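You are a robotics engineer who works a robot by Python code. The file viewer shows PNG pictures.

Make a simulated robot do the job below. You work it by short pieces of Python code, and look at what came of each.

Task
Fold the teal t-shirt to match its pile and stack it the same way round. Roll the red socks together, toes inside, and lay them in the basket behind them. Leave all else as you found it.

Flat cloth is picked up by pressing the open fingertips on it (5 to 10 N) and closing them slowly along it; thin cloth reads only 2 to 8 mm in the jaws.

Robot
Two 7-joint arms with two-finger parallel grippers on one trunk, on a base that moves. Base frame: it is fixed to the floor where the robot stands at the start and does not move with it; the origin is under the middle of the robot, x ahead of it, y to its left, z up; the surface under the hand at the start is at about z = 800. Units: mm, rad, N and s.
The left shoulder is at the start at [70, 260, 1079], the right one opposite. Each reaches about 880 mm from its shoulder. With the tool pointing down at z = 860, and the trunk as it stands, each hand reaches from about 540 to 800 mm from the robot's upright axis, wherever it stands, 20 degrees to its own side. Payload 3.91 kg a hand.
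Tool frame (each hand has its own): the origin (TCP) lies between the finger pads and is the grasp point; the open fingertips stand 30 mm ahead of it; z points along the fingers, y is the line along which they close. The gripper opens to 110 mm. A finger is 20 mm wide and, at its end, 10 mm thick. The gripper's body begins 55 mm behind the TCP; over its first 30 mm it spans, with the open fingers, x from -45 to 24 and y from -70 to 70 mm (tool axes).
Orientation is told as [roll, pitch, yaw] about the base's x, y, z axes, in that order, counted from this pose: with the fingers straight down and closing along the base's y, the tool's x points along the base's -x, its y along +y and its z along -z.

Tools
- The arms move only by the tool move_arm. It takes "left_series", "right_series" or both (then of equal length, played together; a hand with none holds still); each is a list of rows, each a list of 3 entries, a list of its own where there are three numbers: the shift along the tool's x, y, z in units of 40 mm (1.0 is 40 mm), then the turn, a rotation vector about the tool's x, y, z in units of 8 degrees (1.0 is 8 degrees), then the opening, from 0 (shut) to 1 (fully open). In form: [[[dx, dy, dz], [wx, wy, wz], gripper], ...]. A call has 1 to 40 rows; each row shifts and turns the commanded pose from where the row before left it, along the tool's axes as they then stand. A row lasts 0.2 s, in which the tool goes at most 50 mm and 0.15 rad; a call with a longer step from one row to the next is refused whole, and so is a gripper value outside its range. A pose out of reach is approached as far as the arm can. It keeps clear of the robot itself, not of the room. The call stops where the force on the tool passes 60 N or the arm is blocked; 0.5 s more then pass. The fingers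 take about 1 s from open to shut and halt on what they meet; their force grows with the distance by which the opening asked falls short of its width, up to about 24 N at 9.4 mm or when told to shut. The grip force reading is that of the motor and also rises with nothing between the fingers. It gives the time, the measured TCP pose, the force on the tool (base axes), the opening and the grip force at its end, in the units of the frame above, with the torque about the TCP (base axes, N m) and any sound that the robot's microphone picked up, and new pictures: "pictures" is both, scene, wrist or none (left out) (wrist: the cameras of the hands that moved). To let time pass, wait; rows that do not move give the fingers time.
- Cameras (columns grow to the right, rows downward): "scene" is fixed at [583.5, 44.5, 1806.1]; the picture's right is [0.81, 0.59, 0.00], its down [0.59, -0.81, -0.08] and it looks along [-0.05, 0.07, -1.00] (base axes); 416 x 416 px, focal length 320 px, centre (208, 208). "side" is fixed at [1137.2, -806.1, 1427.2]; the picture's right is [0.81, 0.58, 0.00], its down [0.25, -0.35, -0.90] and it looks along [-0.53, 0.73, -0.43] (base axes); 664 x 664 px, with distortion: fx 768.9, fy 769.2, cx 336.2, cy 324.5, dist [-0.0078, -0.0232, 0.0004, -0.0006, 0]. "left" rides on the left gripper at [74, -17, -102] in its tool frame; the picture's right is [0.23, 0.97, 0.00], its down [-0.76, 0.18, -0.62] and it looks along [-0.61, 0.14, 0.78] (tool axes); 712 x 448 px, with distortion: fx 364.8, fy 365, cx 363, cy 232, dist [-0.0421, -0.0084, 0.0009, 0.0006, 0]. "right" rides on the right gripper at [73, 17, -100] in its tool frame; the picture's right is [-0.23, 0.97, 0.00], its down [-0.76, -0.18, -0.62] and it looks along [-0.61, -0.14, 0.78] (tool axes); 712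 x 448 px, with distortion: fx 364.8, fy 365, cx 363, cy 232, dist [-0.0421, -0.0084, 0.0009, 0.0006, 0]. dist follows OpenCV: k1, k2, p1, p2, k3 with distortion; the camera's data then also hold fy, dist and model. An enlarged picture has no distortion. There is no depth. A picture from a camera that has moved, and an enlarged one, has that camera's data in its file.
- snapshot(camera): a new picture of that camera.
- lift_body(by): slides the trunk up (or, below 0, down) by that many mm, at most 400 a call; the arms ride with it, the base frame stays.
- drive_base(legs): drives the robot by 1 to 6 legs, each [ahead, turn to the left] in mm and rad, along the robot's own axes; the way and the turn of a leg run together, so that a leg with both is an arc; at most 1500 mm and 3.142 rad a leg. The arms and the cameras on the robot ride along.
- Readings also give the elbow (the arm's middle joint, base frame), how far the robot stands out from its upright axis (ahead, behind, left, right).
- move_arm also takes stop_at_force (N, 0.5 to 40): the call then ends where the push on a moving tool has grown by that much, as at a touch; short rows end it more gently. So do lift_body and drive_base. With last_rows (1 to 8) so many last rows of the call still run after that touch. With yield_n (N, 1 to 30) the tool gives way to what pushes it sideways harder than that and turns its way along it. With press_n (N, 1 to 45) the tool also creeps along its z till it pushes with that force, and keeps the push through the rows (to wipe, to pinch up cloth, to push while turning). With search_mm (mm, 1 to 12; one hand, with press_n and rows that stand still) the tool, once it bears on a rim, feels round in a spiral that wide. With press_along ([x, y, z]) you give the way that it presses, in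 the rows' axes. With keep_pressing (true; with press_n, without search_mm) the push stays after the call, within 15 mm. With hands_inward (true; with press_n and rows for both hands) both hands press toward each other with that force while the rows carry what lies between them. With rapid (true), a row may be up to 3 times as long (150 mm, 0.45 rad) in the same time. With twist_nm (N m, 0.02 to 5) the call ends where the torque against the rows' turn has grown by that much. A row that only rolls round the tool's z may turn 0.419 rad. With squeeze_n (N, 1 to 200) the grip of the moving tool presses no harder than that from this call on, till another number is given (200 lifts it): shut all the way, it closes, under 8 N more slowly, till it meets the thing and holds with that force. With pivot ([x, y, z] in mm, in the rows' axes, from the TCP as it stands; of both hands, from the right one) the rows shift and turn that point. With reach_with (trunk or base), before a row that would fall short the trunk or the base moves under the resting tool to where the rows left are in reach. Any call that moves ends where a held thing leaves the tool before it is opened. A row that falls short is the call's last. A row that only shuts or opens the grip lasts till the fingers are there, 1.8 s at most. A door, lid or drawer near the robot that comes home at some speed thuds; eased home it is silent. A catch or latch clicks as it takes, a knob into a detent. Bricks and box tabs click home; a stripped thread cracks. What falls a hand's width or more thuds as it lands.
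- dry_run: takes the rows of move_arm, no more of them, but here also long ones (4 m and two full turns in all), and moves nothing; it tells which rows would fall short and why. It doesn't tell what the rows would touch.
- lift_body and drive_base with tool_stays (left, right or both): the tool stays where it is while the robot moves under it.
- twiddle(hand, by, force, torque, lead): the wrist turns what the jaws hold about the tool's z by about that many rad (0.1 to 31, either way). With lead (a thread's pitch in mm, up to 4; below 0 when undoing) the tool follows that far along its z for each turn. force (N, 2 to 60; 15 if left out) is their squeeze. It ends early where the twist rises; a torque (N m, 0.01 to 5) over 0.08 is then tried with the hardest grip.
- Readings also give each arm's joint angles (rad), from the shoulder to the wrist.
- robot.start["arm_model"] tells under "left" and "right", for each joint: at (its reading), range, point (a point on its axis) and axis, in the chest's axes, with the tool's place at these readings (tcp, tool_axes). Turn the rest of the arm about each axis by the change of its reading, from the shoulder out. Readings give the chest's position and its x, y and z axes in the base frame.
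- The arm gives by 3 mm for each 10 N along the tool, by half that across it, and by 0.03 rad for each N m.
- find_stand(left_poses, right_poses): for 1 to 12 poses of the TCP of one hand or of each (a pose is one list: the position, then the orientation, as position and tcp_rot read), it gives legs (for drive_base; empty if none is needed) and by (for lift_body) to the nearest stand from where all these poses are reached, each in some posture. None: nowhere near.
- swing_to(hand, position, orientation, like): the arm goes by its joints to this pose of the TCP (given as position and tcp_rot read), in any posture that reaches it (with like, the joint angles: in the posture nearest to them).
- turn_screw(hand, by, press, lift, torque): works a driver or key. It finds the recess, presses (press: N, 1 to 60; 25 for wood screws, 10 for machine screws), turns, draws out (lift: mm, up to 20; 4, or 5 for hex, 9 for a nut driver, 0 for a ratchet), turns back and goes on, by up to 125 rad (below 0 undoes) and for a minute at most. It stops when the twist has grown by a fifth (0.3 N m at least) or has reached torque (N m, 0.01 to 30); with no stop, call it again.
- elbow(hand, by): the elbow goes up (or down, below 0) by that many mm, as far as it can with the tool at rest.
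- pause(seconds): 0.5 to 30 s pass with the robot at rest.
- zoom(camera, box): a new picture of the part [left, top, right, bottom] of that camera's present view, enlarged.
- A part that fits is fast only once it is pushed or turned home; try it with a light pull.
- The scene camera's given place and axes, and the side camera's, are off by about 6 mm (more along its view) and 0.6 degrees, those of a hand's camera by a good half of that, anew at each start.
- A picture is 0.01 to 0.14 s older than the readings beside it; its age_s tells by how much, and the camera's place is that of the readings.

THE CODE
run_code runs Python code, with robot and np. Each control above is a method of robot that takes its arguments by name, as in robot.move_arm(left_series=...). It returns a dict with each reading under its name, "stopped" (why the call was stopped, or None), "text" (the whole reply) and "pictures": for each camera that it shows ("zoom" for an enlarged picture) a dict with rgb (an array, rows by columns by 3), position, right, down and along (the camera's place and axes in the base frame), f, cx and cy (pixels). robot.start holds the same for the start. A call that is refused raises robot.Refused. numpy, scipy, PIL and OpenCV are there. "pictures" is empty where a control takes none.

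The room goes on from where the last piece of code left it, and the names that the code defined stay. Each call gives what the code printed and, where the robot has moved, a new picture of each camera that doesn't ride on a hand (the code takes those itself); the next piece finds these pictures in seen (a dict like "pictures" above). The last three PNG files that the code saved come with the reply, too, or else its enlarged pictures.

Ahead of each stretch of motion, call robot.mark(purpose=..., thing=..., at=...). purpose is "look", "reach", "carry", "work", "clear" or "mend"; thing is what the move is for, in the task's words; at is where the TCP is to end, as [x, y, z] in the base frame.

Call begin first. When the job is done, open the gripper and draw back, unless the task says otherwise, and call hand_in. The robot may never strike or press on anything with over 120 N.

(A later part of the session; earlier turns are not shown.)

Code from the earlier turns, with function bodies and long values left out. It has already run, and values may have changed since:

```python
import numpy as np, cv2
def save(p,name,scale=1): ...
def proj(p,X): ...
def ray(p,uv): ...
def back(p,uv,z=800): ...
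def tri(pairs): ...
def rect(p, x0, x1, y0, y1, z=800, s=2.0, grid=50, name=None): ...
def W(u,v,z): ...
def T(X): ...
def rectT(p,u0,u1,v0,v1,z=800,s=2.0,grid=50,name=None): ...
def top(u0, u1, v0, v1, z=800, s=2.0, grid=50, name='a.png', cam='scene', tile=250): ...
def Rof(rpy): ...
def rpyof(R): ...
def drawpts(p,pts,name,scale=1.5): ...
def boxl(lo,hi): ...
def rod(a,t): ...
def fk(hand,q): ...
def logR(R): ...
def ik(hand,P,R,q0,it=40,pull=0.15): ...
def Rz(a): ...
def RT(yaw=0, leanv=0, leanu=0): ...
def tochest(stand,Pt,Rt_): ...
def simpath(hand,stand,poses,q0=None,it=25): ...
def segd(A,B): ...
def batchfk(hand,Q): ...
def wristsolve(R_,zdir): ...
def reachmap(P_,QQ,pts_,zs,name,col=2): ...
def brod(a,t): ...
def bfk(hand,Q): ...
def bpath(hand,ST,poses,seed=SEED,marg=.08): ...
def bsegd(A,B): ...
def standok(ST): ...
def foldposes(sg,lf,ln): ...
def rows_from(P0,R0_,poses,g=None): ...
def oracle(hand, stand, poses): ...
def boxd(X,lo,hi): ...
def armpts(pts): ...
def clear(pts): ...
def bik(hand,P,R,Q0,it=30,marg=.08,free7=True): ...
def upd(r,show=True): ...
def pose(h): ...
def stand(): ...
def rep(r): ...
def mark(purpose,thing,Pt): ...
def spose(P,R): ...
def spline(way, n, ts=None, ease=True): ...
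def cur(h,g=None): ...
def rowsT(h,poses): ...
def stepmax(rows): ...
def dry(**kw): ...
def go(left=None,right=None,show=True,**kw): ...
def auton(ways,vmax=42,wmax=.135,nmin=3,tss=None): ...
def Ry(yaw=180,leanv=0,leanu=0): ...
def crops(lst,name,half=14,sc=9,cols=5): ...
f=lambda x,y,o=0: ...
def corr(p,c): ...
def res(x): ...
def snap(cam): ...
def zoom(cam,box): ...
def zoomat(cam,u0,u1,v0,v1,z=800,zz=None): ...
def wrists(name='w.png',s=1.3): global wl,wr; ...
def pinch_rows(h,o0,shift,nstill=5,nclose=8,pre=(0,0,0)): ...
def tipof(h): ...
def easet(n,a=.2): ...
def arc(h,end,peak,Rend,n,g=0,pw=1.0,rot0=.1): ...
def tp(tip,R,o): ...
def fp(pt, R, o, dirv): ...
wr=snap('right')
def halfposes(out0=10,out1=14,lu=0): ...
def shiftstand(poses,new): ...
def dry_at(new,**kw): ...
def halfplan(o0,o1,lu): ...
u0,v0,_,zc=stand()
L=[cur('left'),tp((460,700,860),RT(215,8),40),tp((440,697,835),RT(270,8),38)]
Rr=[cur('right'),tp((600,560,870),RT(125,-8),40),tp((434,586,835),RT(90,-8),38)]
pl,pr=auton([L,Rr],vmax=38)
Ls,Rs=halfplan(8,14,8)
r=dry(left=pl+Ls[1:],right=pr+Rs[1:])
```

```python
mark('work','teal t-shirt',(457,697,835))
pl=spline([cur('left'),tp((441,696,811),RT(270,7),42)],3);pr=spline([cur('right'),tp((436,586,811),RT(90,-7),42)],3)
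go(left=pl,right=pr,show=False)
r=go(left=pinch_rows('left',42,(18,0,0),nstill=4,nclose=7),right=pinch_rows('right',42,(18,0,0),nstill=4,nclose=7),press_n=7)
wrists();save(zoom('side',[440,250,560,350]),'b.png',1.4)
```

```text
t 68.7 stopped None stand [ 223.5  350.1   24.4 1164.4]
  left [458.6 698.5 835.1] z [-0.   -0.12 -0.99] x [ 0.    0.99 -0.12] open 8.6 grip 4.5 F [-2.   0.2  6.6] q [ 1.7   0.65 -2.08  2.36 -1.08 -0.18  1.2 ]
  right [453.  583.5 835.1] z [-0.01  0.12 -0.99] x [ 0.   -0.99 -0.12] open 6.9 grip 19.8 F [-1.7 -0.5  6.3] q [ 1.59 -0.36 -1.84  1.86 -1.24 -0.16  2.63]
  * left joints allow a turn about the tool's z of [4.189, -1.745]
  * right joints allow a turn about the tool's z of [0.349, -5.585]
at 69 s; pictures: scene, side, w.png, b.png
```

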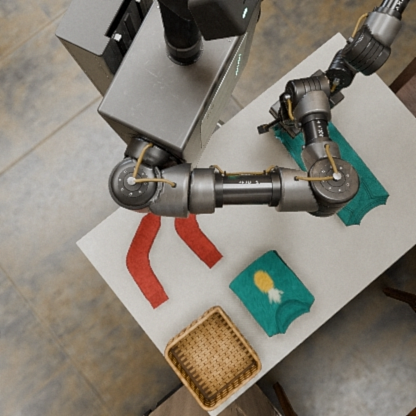

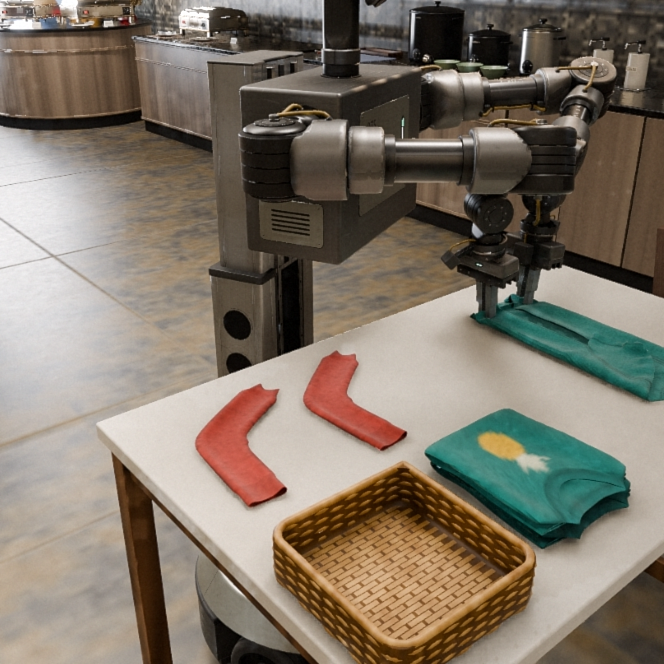

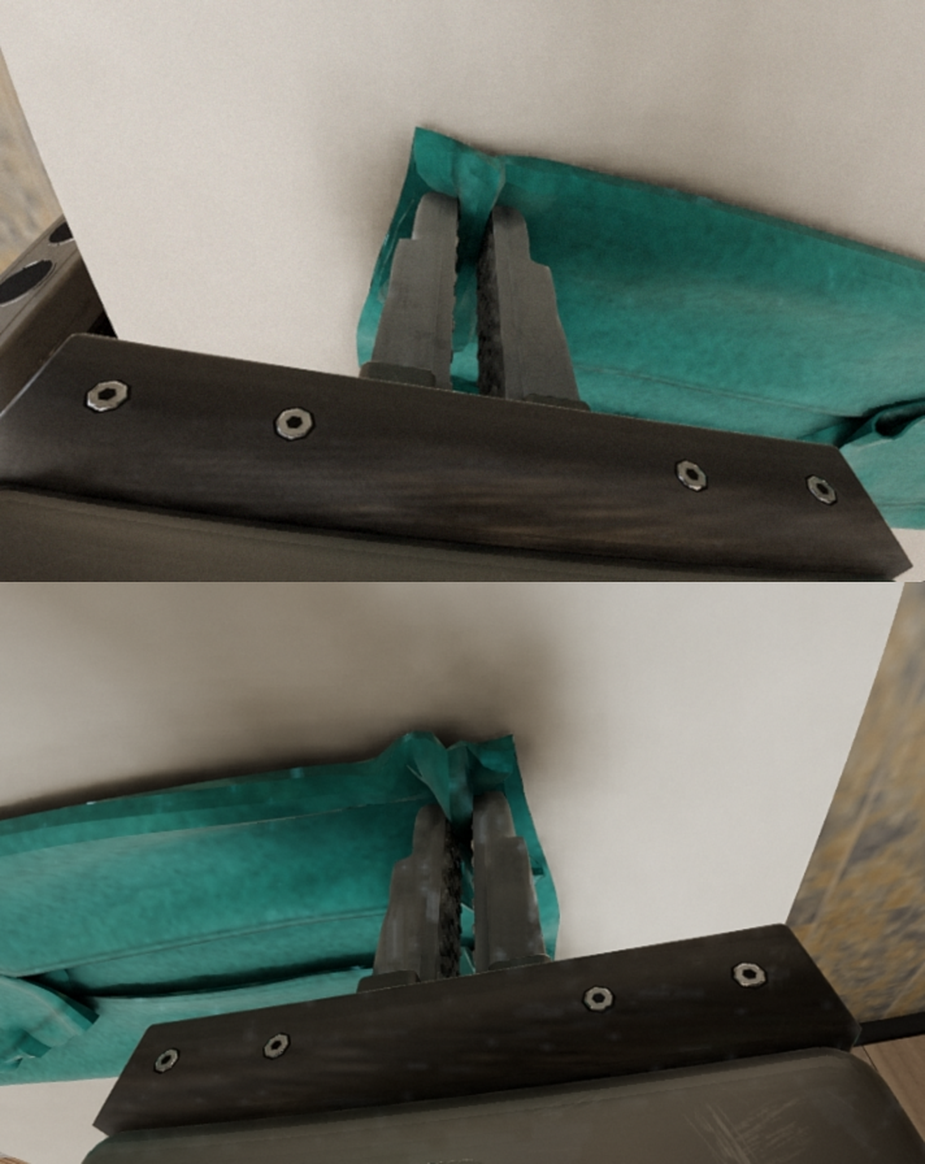

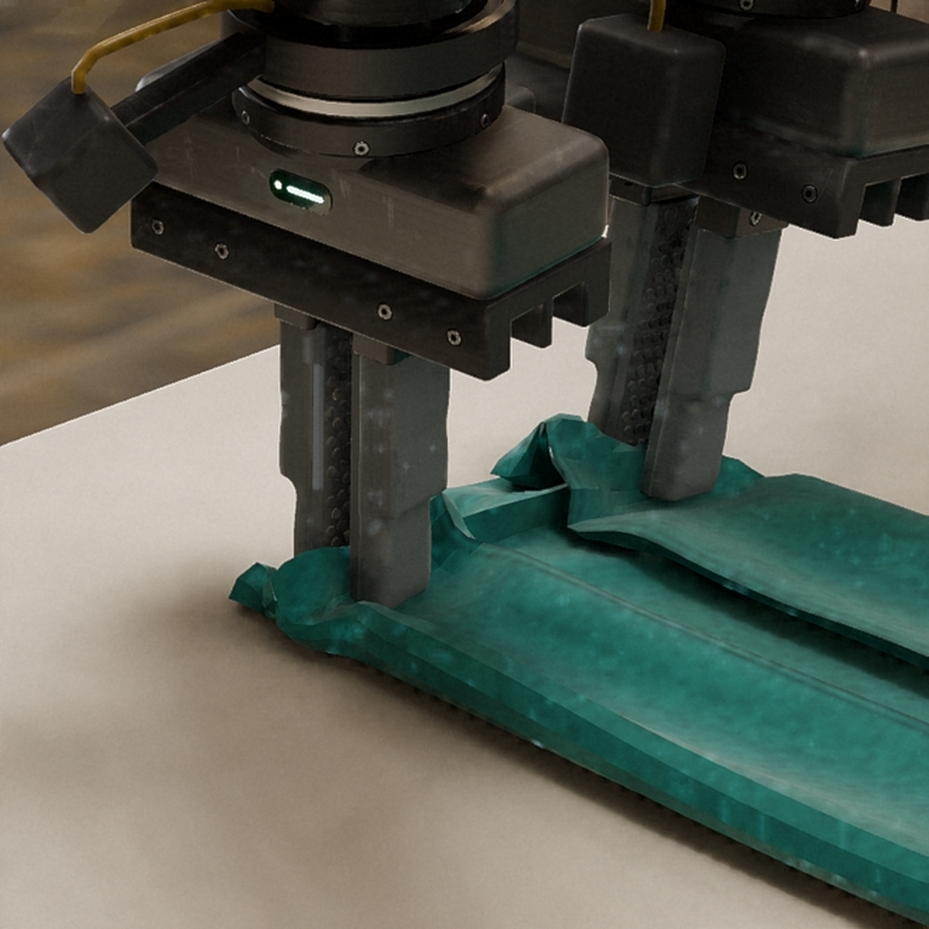

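```python
top(700,900,480,760,z=805,s=3,grid=20,name='a.png')
n=22
pl=arc('left',(776,681,829),945,RT(270,12,8),n);pr=arc('right',(771,571,829),945,RT(90,-12,8),n)
print(stepmax(rowsT('left',pl)),stepmax(rowsT('right',pr)));r=dry(left=pl,right=pr)
```

```text
(np.float64(28.1), np.float64(0.01)) (np.float64(28.2), np.float64(0.01))
dry: every row is in reach
at 69 s; pictures: scene, side, a.png
```

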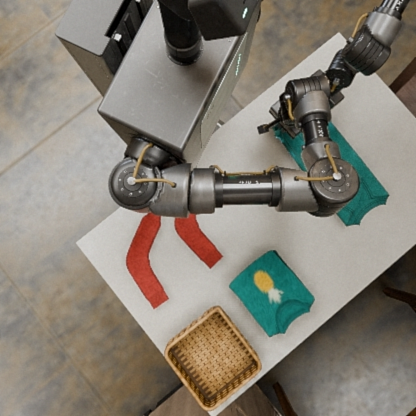

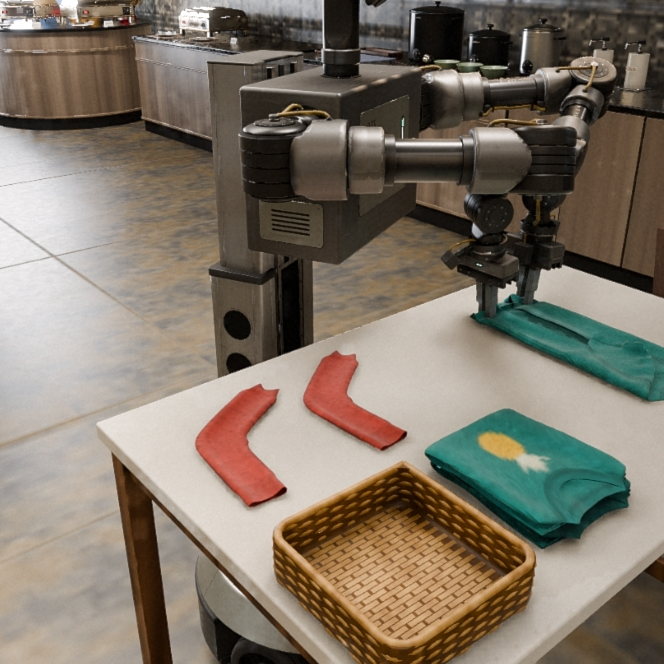

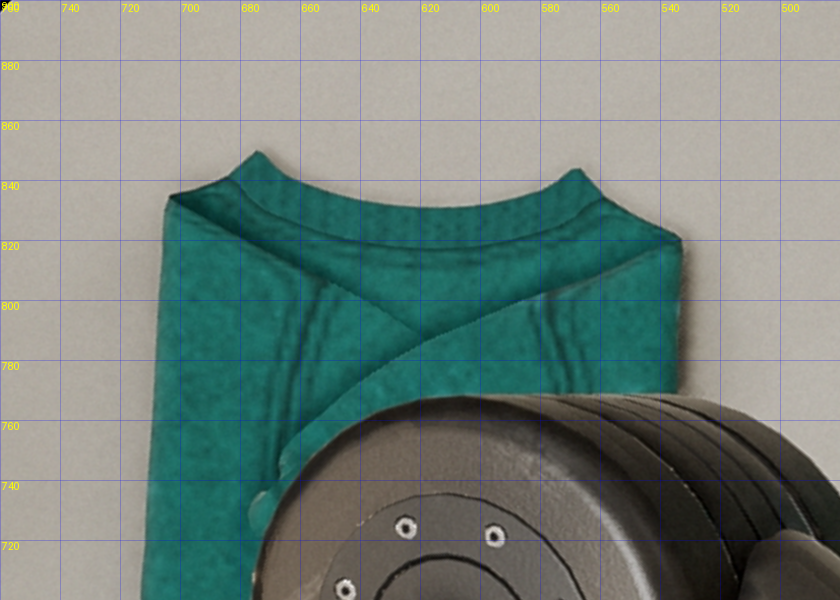

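```python
pl=arc('left',(769,678,829),940,RT(270,12,10),n);pr=arc('right',(763,568,829),940,RT(90,-12,10),n)
r=dry(left=pl,right=pr)
if 'every row' in r['text']:
    mark('work','teal t-shirt',pl[-1][0]);go(left=pl,right=pr);wrists()
    save(zoom('side',[500,260,664,420]),'b.png',1.4);top(550,900,450,800,z=810,s=2.5,grid=25,name='a.png')
```

```text
dry: every row is in reach
t 73.6 stopped None stand [ 223.5  350.1   24.4 1163.8]
  left [774.7 685.  856.8] z [-0.17 -0.21 -0.96] x [-0.    0.98 -0.21] open 7.9 grip 3.2 F [ 1.1 -1.2  0.5] q [ 1.64 -0.18 -2.49  0.6  -1.04  1.04  0.51]
  right [770.  560.5 856.8] z [-0.16  0.21 -0.97] x [-0.   -0.98 -0.21] open 6.6 grip 19.7 F [0.4 0.3 0.4] q [ 1.64  0.12 -1.92  1.27 -1.04  0.32  1.62]
  * left joints allow a turn about the tool's z of [3.665, -2.618]
  * right joints allow a turn about the tool's z of [1.571, -5.061]
at 74 s; pictures: scene, side, w.png, b.png, a.png
```

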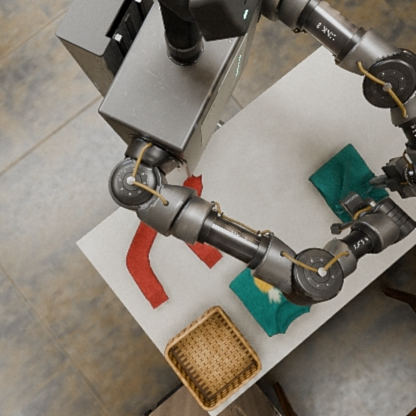

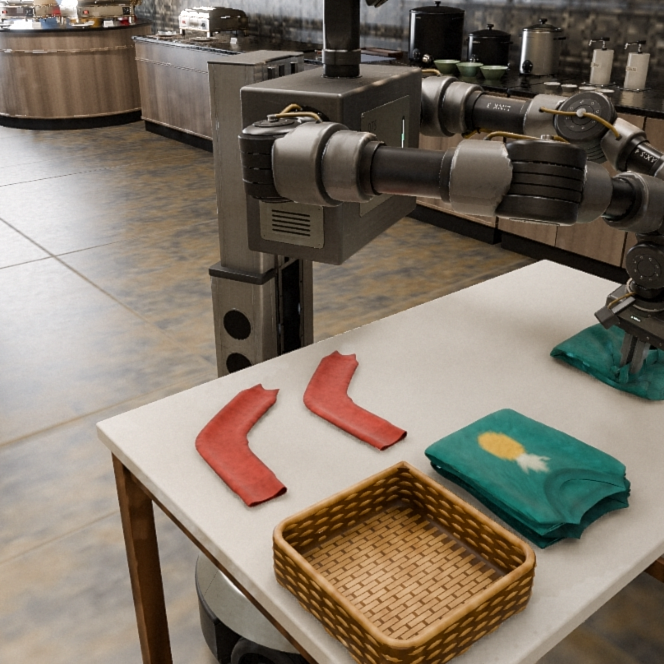

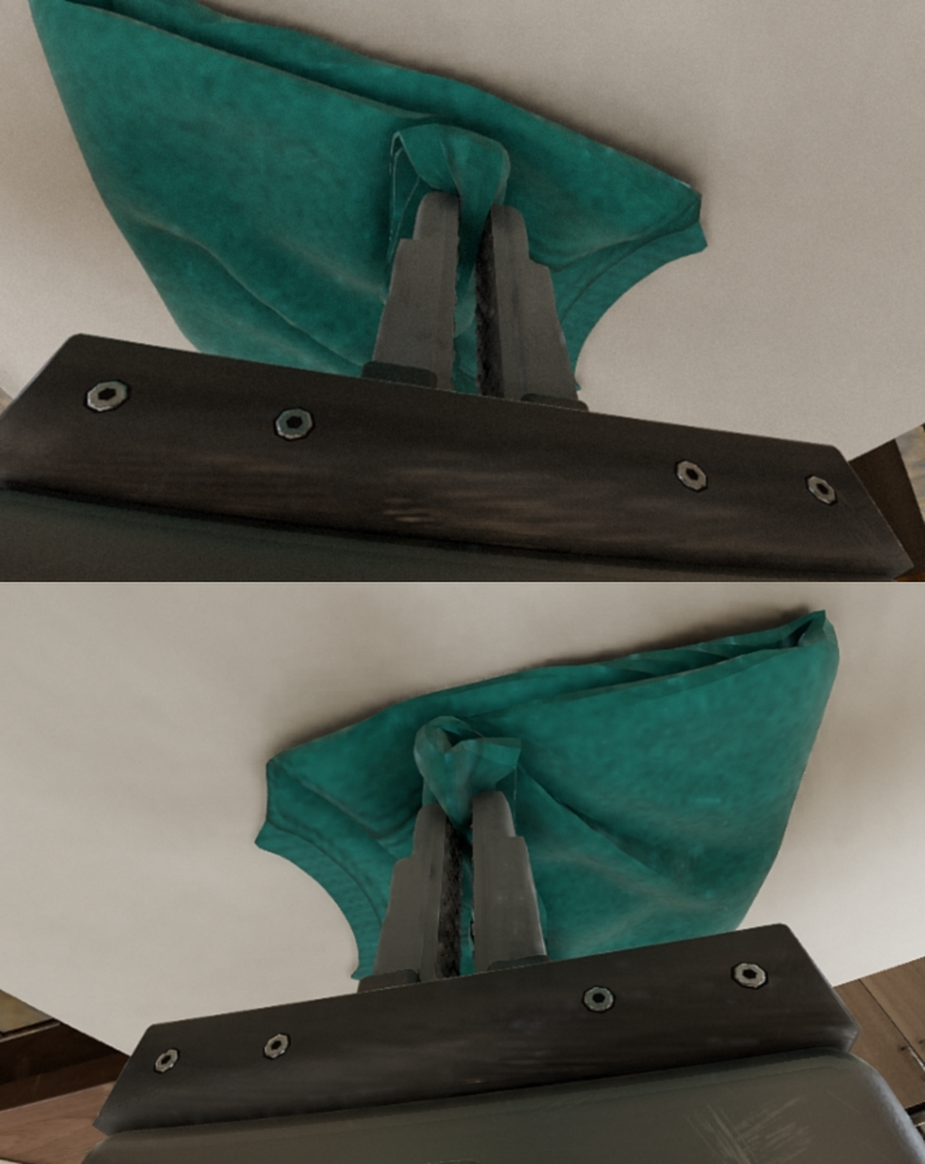

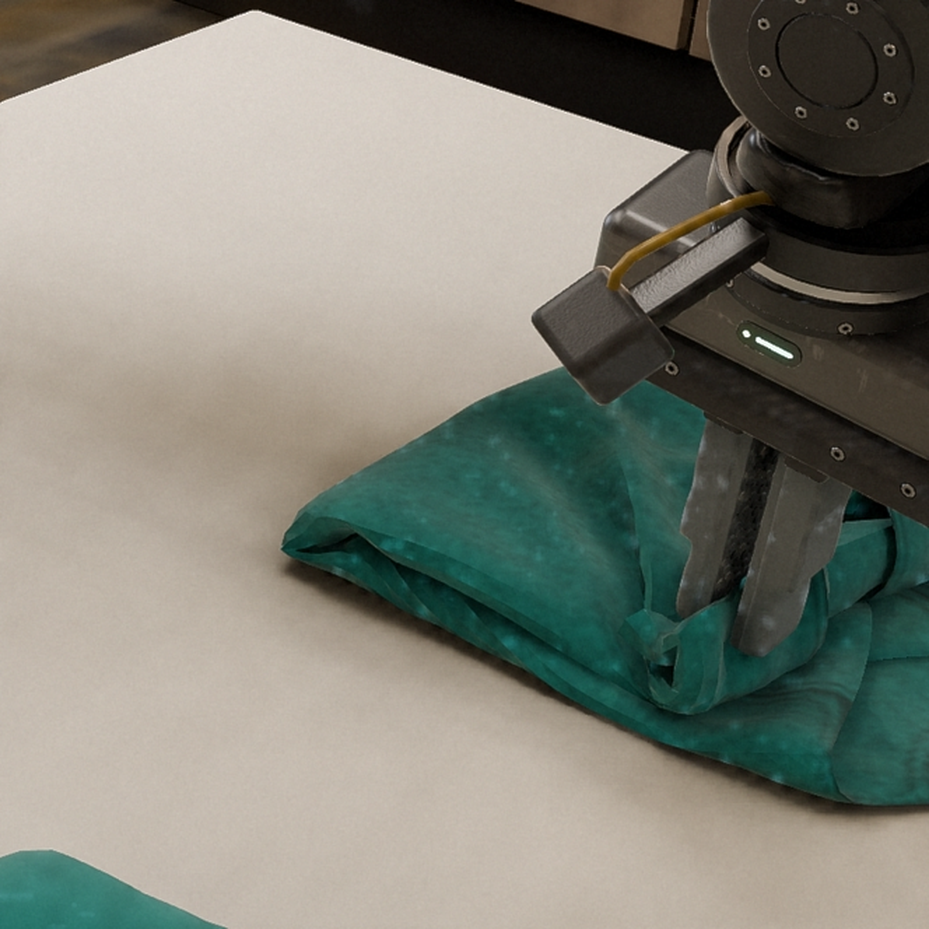

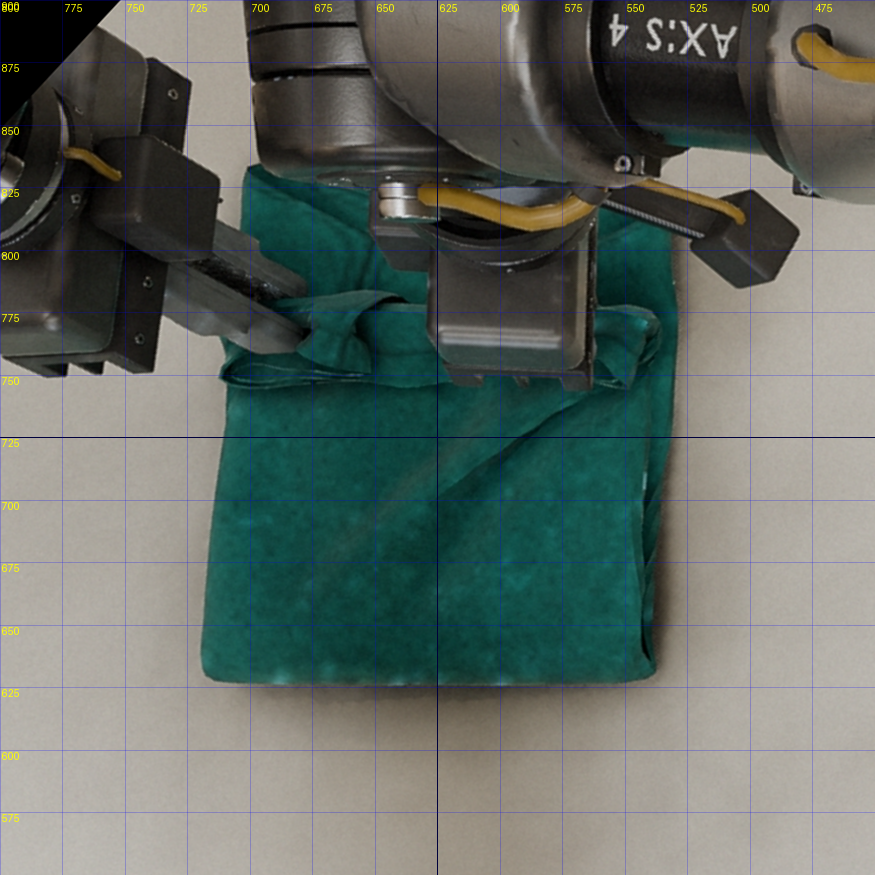

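```python
du=(-1,0,0)
L=[cur('left'),tp((767,677,827),RT(270,12,8),0),fp((742,677,832),RT(270,11,0),48,du)]
Rr=[cur('right'),tp((756,566,827),RT(90,-12,8),0),fp((735,566,832),RT(90,-11,0),48,du)]
pl=spline(L,7,[0,2,7],ease=False);pr=spline(Rr,7,[0,2,7],ease=False)
r=dry(left=pl,right=pr)
if 'every row' in r['text']:
    mark('clear','teal t-shirt',pl[-1][0]);go(left=pl,right=pr);wrists()
    save(zoom('side',[540,290,664,410]),'b.png',1.4);top(600,880,480,760,z=820,s=3,grid=20,name='a.png',tile=300)
```

```text
dry: every row is in reach
t 75.4 stopped None stand [ 223.5  350.1   24.4 1163.8]
  left [766.5 682.9 861.4] z [-0.01 -0.19 -0.98] x [-0.    0.98 -0.19] open 47.9 grip 0.0 F [0.2 0.  0.2] q [ 1.68  0.05 -2.09  0.99 -1.08  0.53  0.61]
  right [758.5 559.7 861.4] z [-0.    0.19 -0.98] x [ 0.   -0.98 -0.19] open 47.9 grip 0.0 F [ 0.2  0.  -0.3] q [ 1.66  0.12 -1.91  1.44 -1.07  0.1   1.76]
  * left joints allow a turn about the tool's z of [4.014, -2.618]
  * right joints allow a turn about the tool's z of [1.396, -5.061]
at 75 s; pictures: scene, side, w.png, b.png, a.png
```

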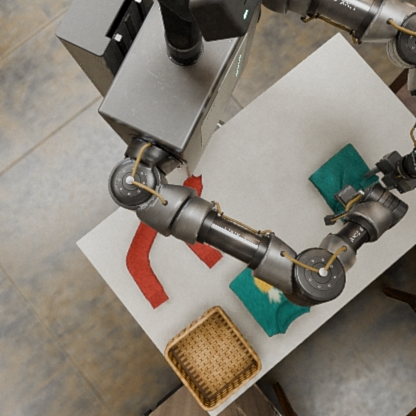

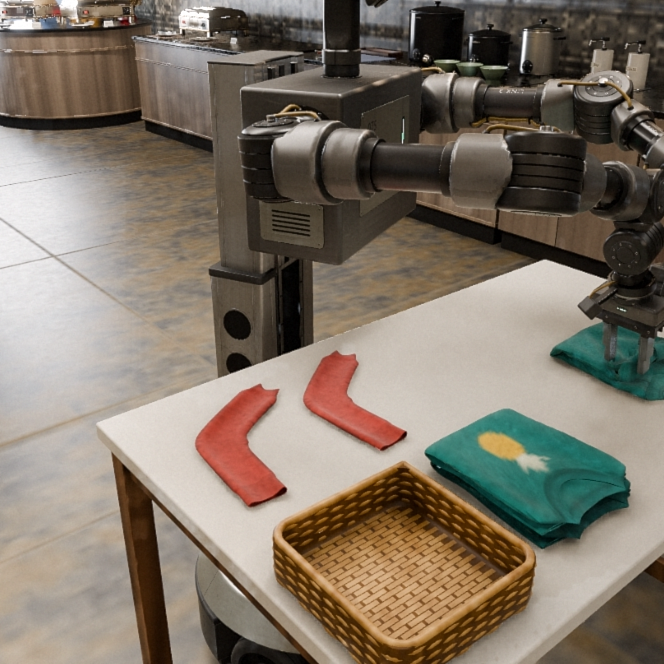

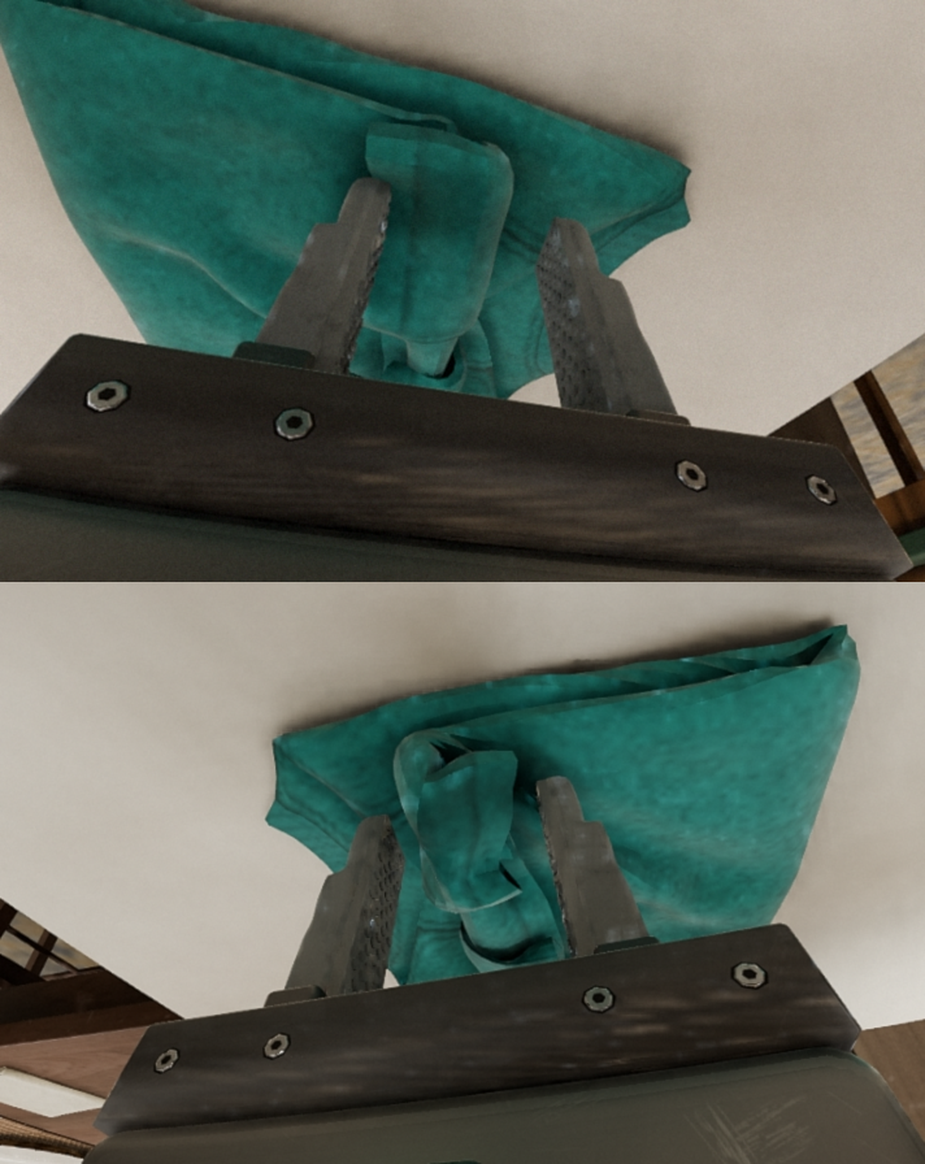

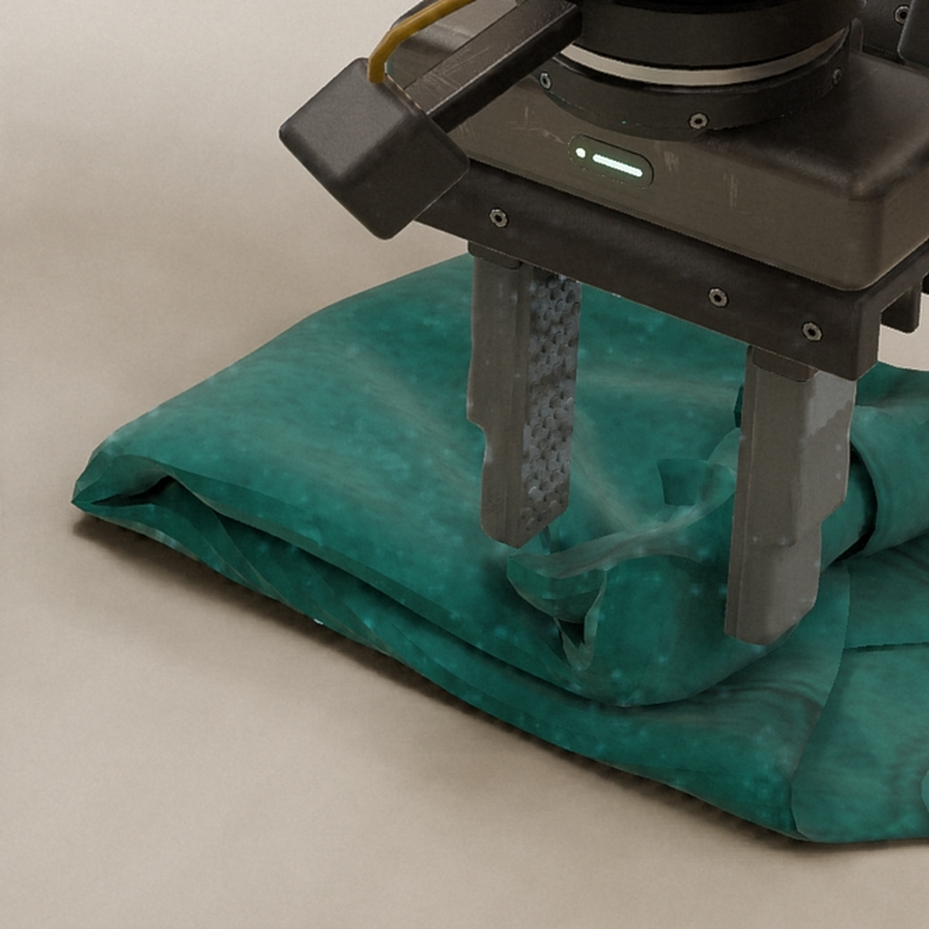

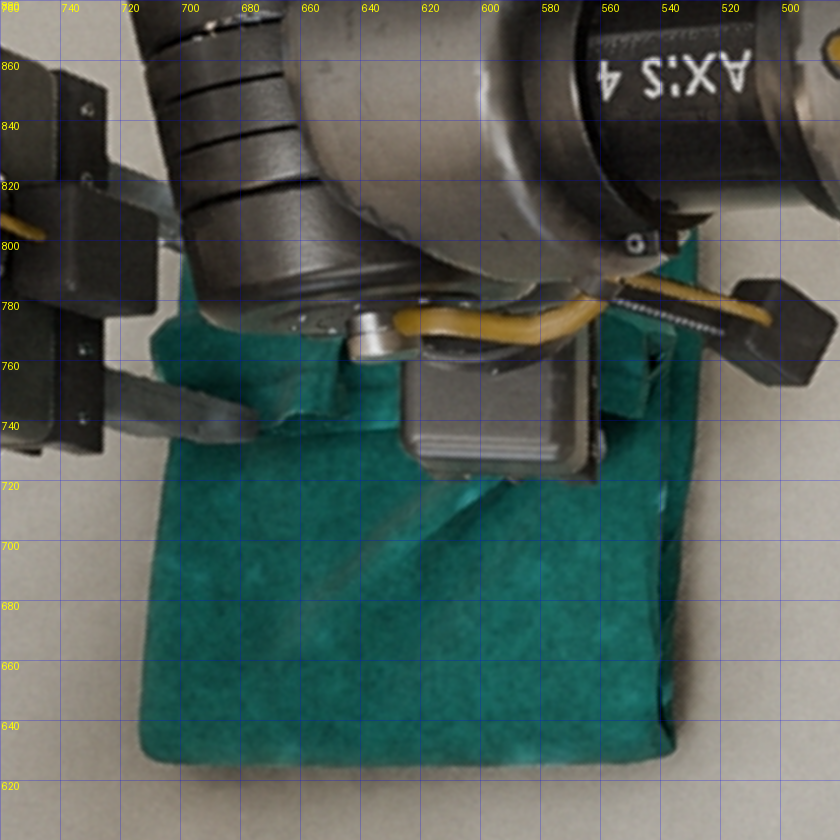

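```python
from scipy.ndimage import gaussian_filter
def sweep(pa,pb,u0,u1,v0,v1,zs,s=2,win=6,hp=(0.7,4)):
    S=[]
    for z in zs:
        A=[rectT(p,u0,u1,v0,v1,z,s,0).astype(float).mean(2) for p in(pa,pb)]
        A=[gaussian_filter(x,hp[0]*s)-gaussian_filter(x,hp[1]*s) for x in A]
        G=lambda x:gaussian_filter(x,win*s)
        S.append(G(A[0]*A[1])/np.sqrt(G(A[0]**2)*G(A[1]**2)+1e-6))
    S=np.array(S);return np.array(zs)[S.argmax(0)],S.max(0)
def ptable(Hh,C,u0,u1,v0,v1,s=2,step=10,th=.45):
    print('    ',' '.join(f'{v:4d}' for v in range(v1-5,v0,-step)))
    for u in range(u1-5,u0,-step):
        print(f'{u:4d}',' '.join((f'{Hh[int((u1-u)*s),int((v1-v)*s)]:4.0f}' if C[int((u1-u)*s),int((v1-v)*s)]>th else '   .') for v in range(v1-5,v0,-step)))
ps=zoomat('scene',620,790,525,725,820)
zs=np.arange(804,842,1.)
for p in(wl,wr):
    Hh,C=sweep(ps,p,630,770,535,715,zs);ptable(Hh,C,630,770,535,715)
```

```text
710  700  690  680  670  660  650  640  630  620  610  600  590  580  570  560  550  540
 765  821  837  837    .    .    .    .    .    .    .    .    .    .    .    .  823    .  806
 755  806    .    .  831    .    .    .    .    .    .    .    .    .    .    .  823  813  813
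 745    .    .    .    .  841    .    .    .    .    .    .    .    .    .    .  823    .    .
 735  804    .  820  816    .    .    .    .    .    .    .    .    .    .    .    .    .    .
 725  805    .  818  837    .    .    .    .    .    .    .    .    .    .    .    .    .    .
 715  806    .    .    .    .    .    .    .    .    .    .    .    .    .    .    .    .  812
 705  817    .    .    .    .    .    .    .    .    .    .    .    .    .    .    .    .  808
 695  817    .    .  822  822    .    .  813    .    .    .    .    .    .    .    .    .  808
 685  817    .    .    .  823    .    .    .    .    .    .    .    .    .    .    .    .  813
 675    .    .    .  825    .    .    .    .    .    .    .    .    .    .    .    .    .    .
 665    .    .    .    .    .    .    .    .    .    .    .    .    .    .    .    .  813  813
 655    .    .    .    .    .    .    .    .    .    .    .    .    .    .    .    .  813  813
 645    .    .    .    .    .    .    .    .    .    .    .    .    .    .    .    .  813  813
 635    .    .  822    .    .  808  826    .    .    .    .  827    .    .    .    .    .  804
      710  700  690  680  670  660  650  640  630  620  610  600  590  580  570  560  550  540
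 765  819    .    .    .    .    .    .    .    .    .    .    .    .    .    .    .    .  831
 755    .    .  804    .    .    .    .    .  841    .    .    .    .    .    .    .    .  830
 745    .    .    .    .    .    .    .  837    .    .    .    .    .    .    .    .  830  830
 735    .    .    .    .    .    .    .  823  828    .  808    .    .    .    .    .  831  831
 725    .    .    .    .    .    .    .  822    .    .  808  812    .    .    .  815  812  813
 715    .    .    .    .    .    .    .    .    .    .    .    .    .    .    .  815  817  824
 705  822  823    .    .    .    .    .    .  804  831  832    .    .  824  824  825  816  817
 695  819    .    .    .    .    .    .    .  804  833  822  823  825  826  825  826  815  816
 685  819    .    .    .    .    .    .    .    .  822  823  824  826  827  826  827  816  817
 675  821    .    .    .  821  823    .    .    .  823  824    .  827  827  827  828  817  818
 665    .    .    .    .  823  823    .    .  824  824    .  828  828  827  828  829  820  820
 655    .    .    .    .    .    .    .    .  824  825  828  829  829  829  829  829  820  821
 645    .    .    .    .    .    .    .    .  810    .    .    .    .    .    .    .  815  804
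 635  821    .    .    .  831    .  822    .    .    .    .    .    .    .    .    .  808  806
at 75 s; pictures: 245_zoom.png
```

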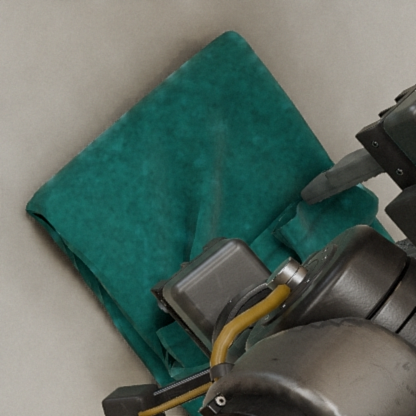

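```python
L=[cur('left'),fp((731,677,828),RT(270,9,-2),54,du),fp((742,677,823),RT(270,8,-4),54,du),fp((815,674,821),RT(270,8,-8),54,du),fp((828,676,852),RT(270,10,-14),54,du)]
Rr=[cur('right'),fp((732,567,829),RT(90,-9,-2),54,du),fp((742,567,826),RT(90,-8,-4),54,du),fp((810,564,823),RT(90,-8,-8),54,du),fp((823,560,854),RT(90,-10,-14),54,du)]
ts=[0,.6,1.1,2.8,3.6]
pl=spline(L,16,ts);pr=spline(Rr,16,ts)
r=dry(left=pl,right=pr)
if 'every row' in r['text']:
    mark('work','teal t-shirt',pl[-1][0]);go(left=pl,right=pr);wrists()
    save(zoom('side',[540,290,664,410]),'b.png',1.4);top(600,880,480,760,z=820,s=3,grid=20,name='a.png',tile=300)
```

```text
dry: every row is in reach
t 79.0 stopped None stand [ 223.5  350.1   24.4 1163.1]
  left [846.5 681.8 887.6] z [ 0.25 -0.17 -0.95] x [ 0.    0.98 -0.18] open 54.8 grip 0.2 F [-0.6  0.3 -0.3] q [ 1.67 -0.01 -2.04  0.82 -0.95  0.43  0.58]
  right [842.2 554.3 888.6] z [ 0.24  0.16 -0.96] x [-0.   -0.99 -0.17] open 55.1 grip 0.0 F [ 0.2  0.3 -0.1] q [ 1.74  0.09 -2.    1.32 -1.06  0.01  1.7 ]
  * left joints allow a turn about the tool's z of [4.014, -3.142]
  * right joints allow a turn about the tool's z of [1.571, -4.887]
at 79 s; pictures: scene, side, w.png, b.png, a.png
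```

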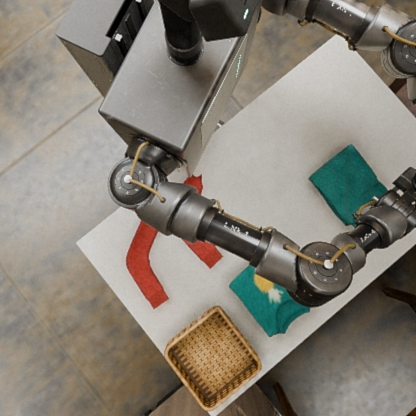

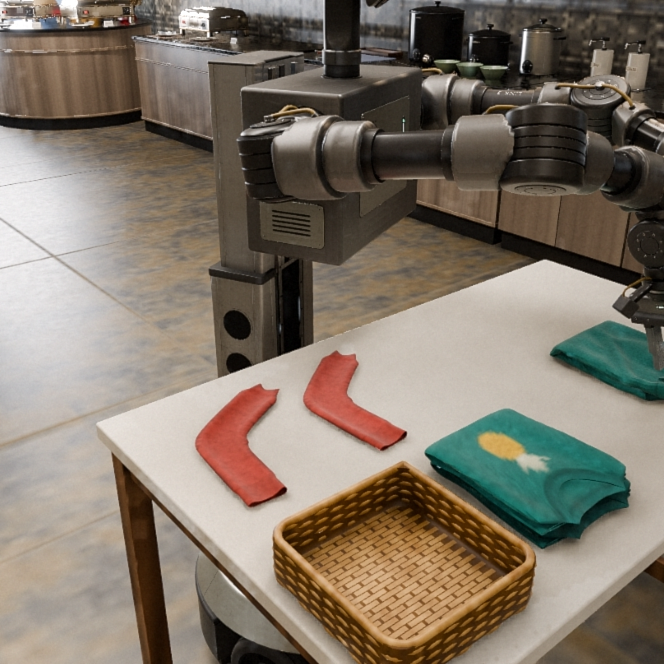

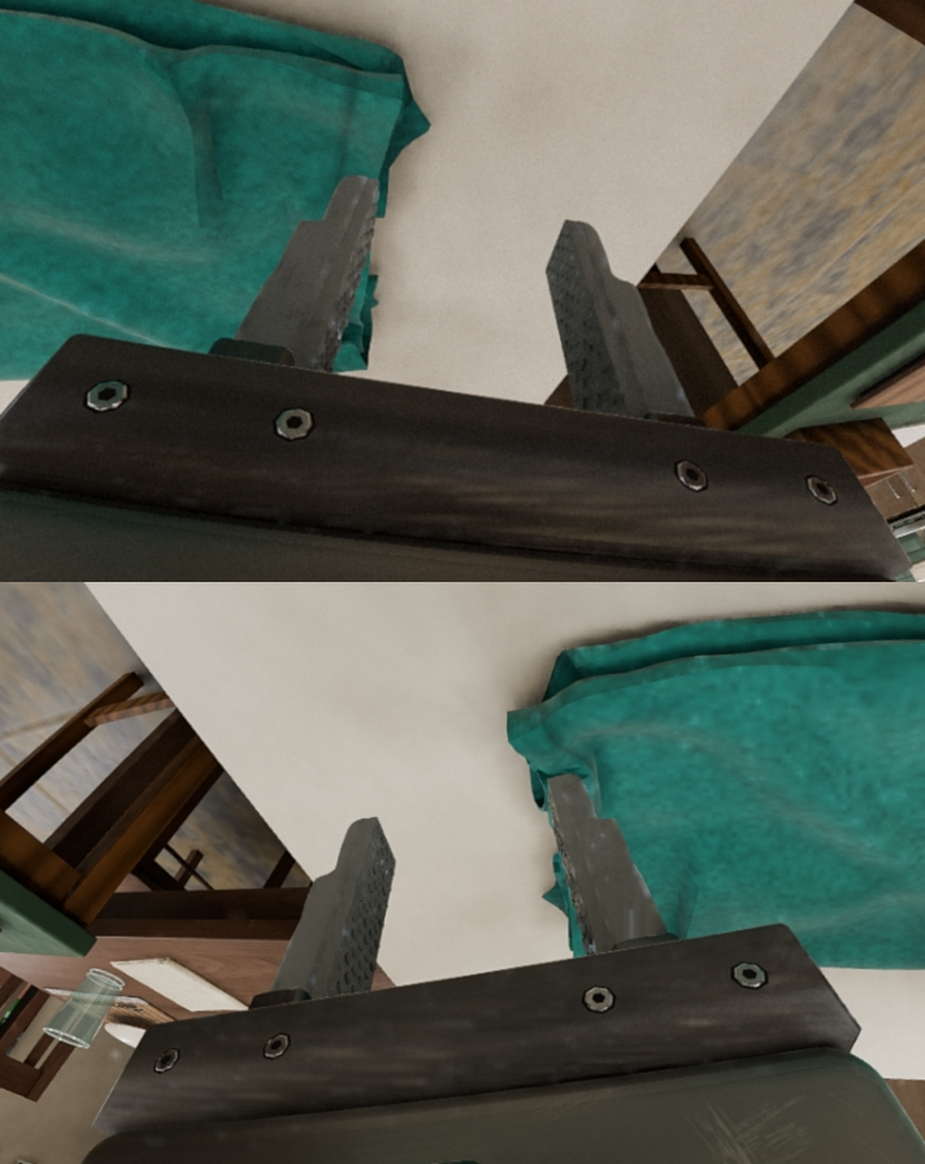

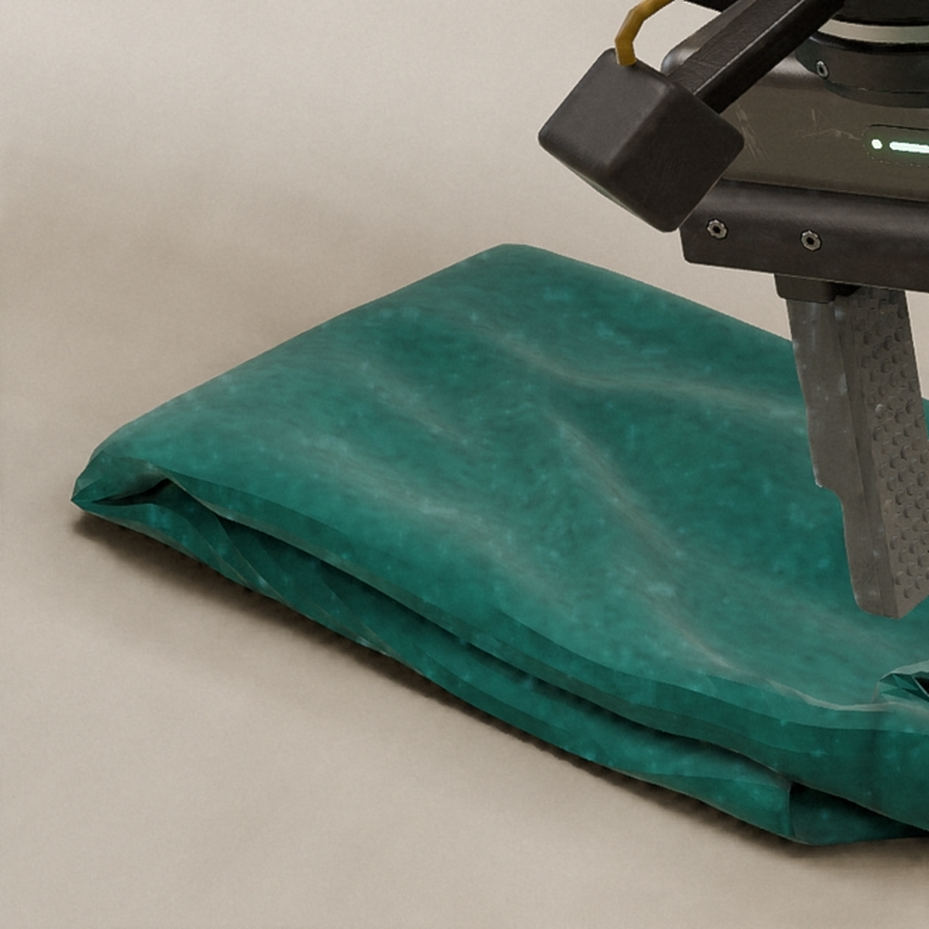

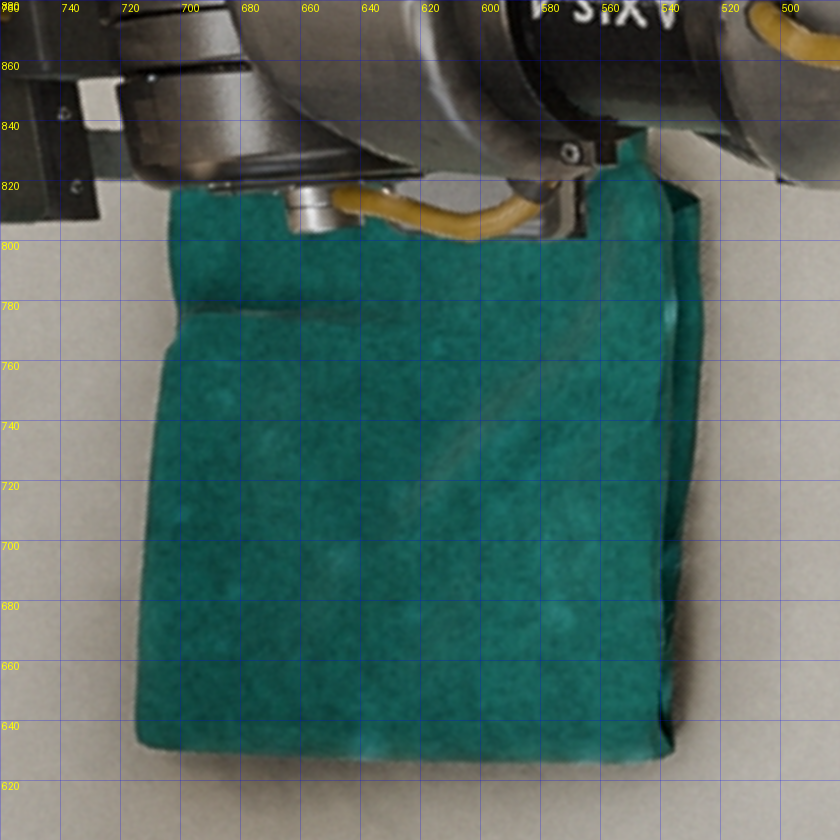

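```python
L=[cur('left'),tp((790,665,875),RT(310,5,-5),90),tp((737,623,835),RT(357.4),110)]
Rr=[cur('right'),tp((830,470,900),RT(95,-14,-10),55),tp((790,370,910),RT(105,-14,0),55)]
pl,pr=auton([L,Rr],vmax=36)
c0=np.array([737,623,812.]);c1=np.array([685,556,812.])
spin=[tp(c0+(c1-c0)*t,RT(357.4-153.4*t),110) for t in np.linspace(0,1,8)]
print(len(pl));r=dry(left=pl+spin,right=pr+[pr[-1]]*8)
if 'every row' in r['text']:
    mark('reach','teal t-shirt',pl[-1][0]);go(left=pl,right=pr);wrists()
    top(600,880,480,760,z=815,s=3,grid=20,name='a.png',tile=300)
```

```text
14
dry: every row is in reach
t 82.3 stopped None stand [ 223.5  350.1   24.4 1163.6]
  left [736.6 622.4 864.9] z [ 0.  0. -1.] x [-1.    0.04  0.  ] open 109.9 grip 0.0 F [-0.   0.2 -0.1] q [ 1.69 -0.01 -1.97  1.24 -1.23  0.24  2.37]
  right [790.  362.  939.1] z [-0.    0.25 -0.97] x [ 0.26 -0.94 -0.24] open 55.1 grip 0.0 F [ 0.1 -0.2 -0.1] q [ 1.88  0.68 -1.95  1.94 -1.07  0.14  1.43]
  * left joints allow a turn about the tool's z of [5.76, -0.698]
  * right joints allow a turn about the tool's z of [1.571, -4.538]
at 82 s; pictures: scene, side, w.png, a.png
```

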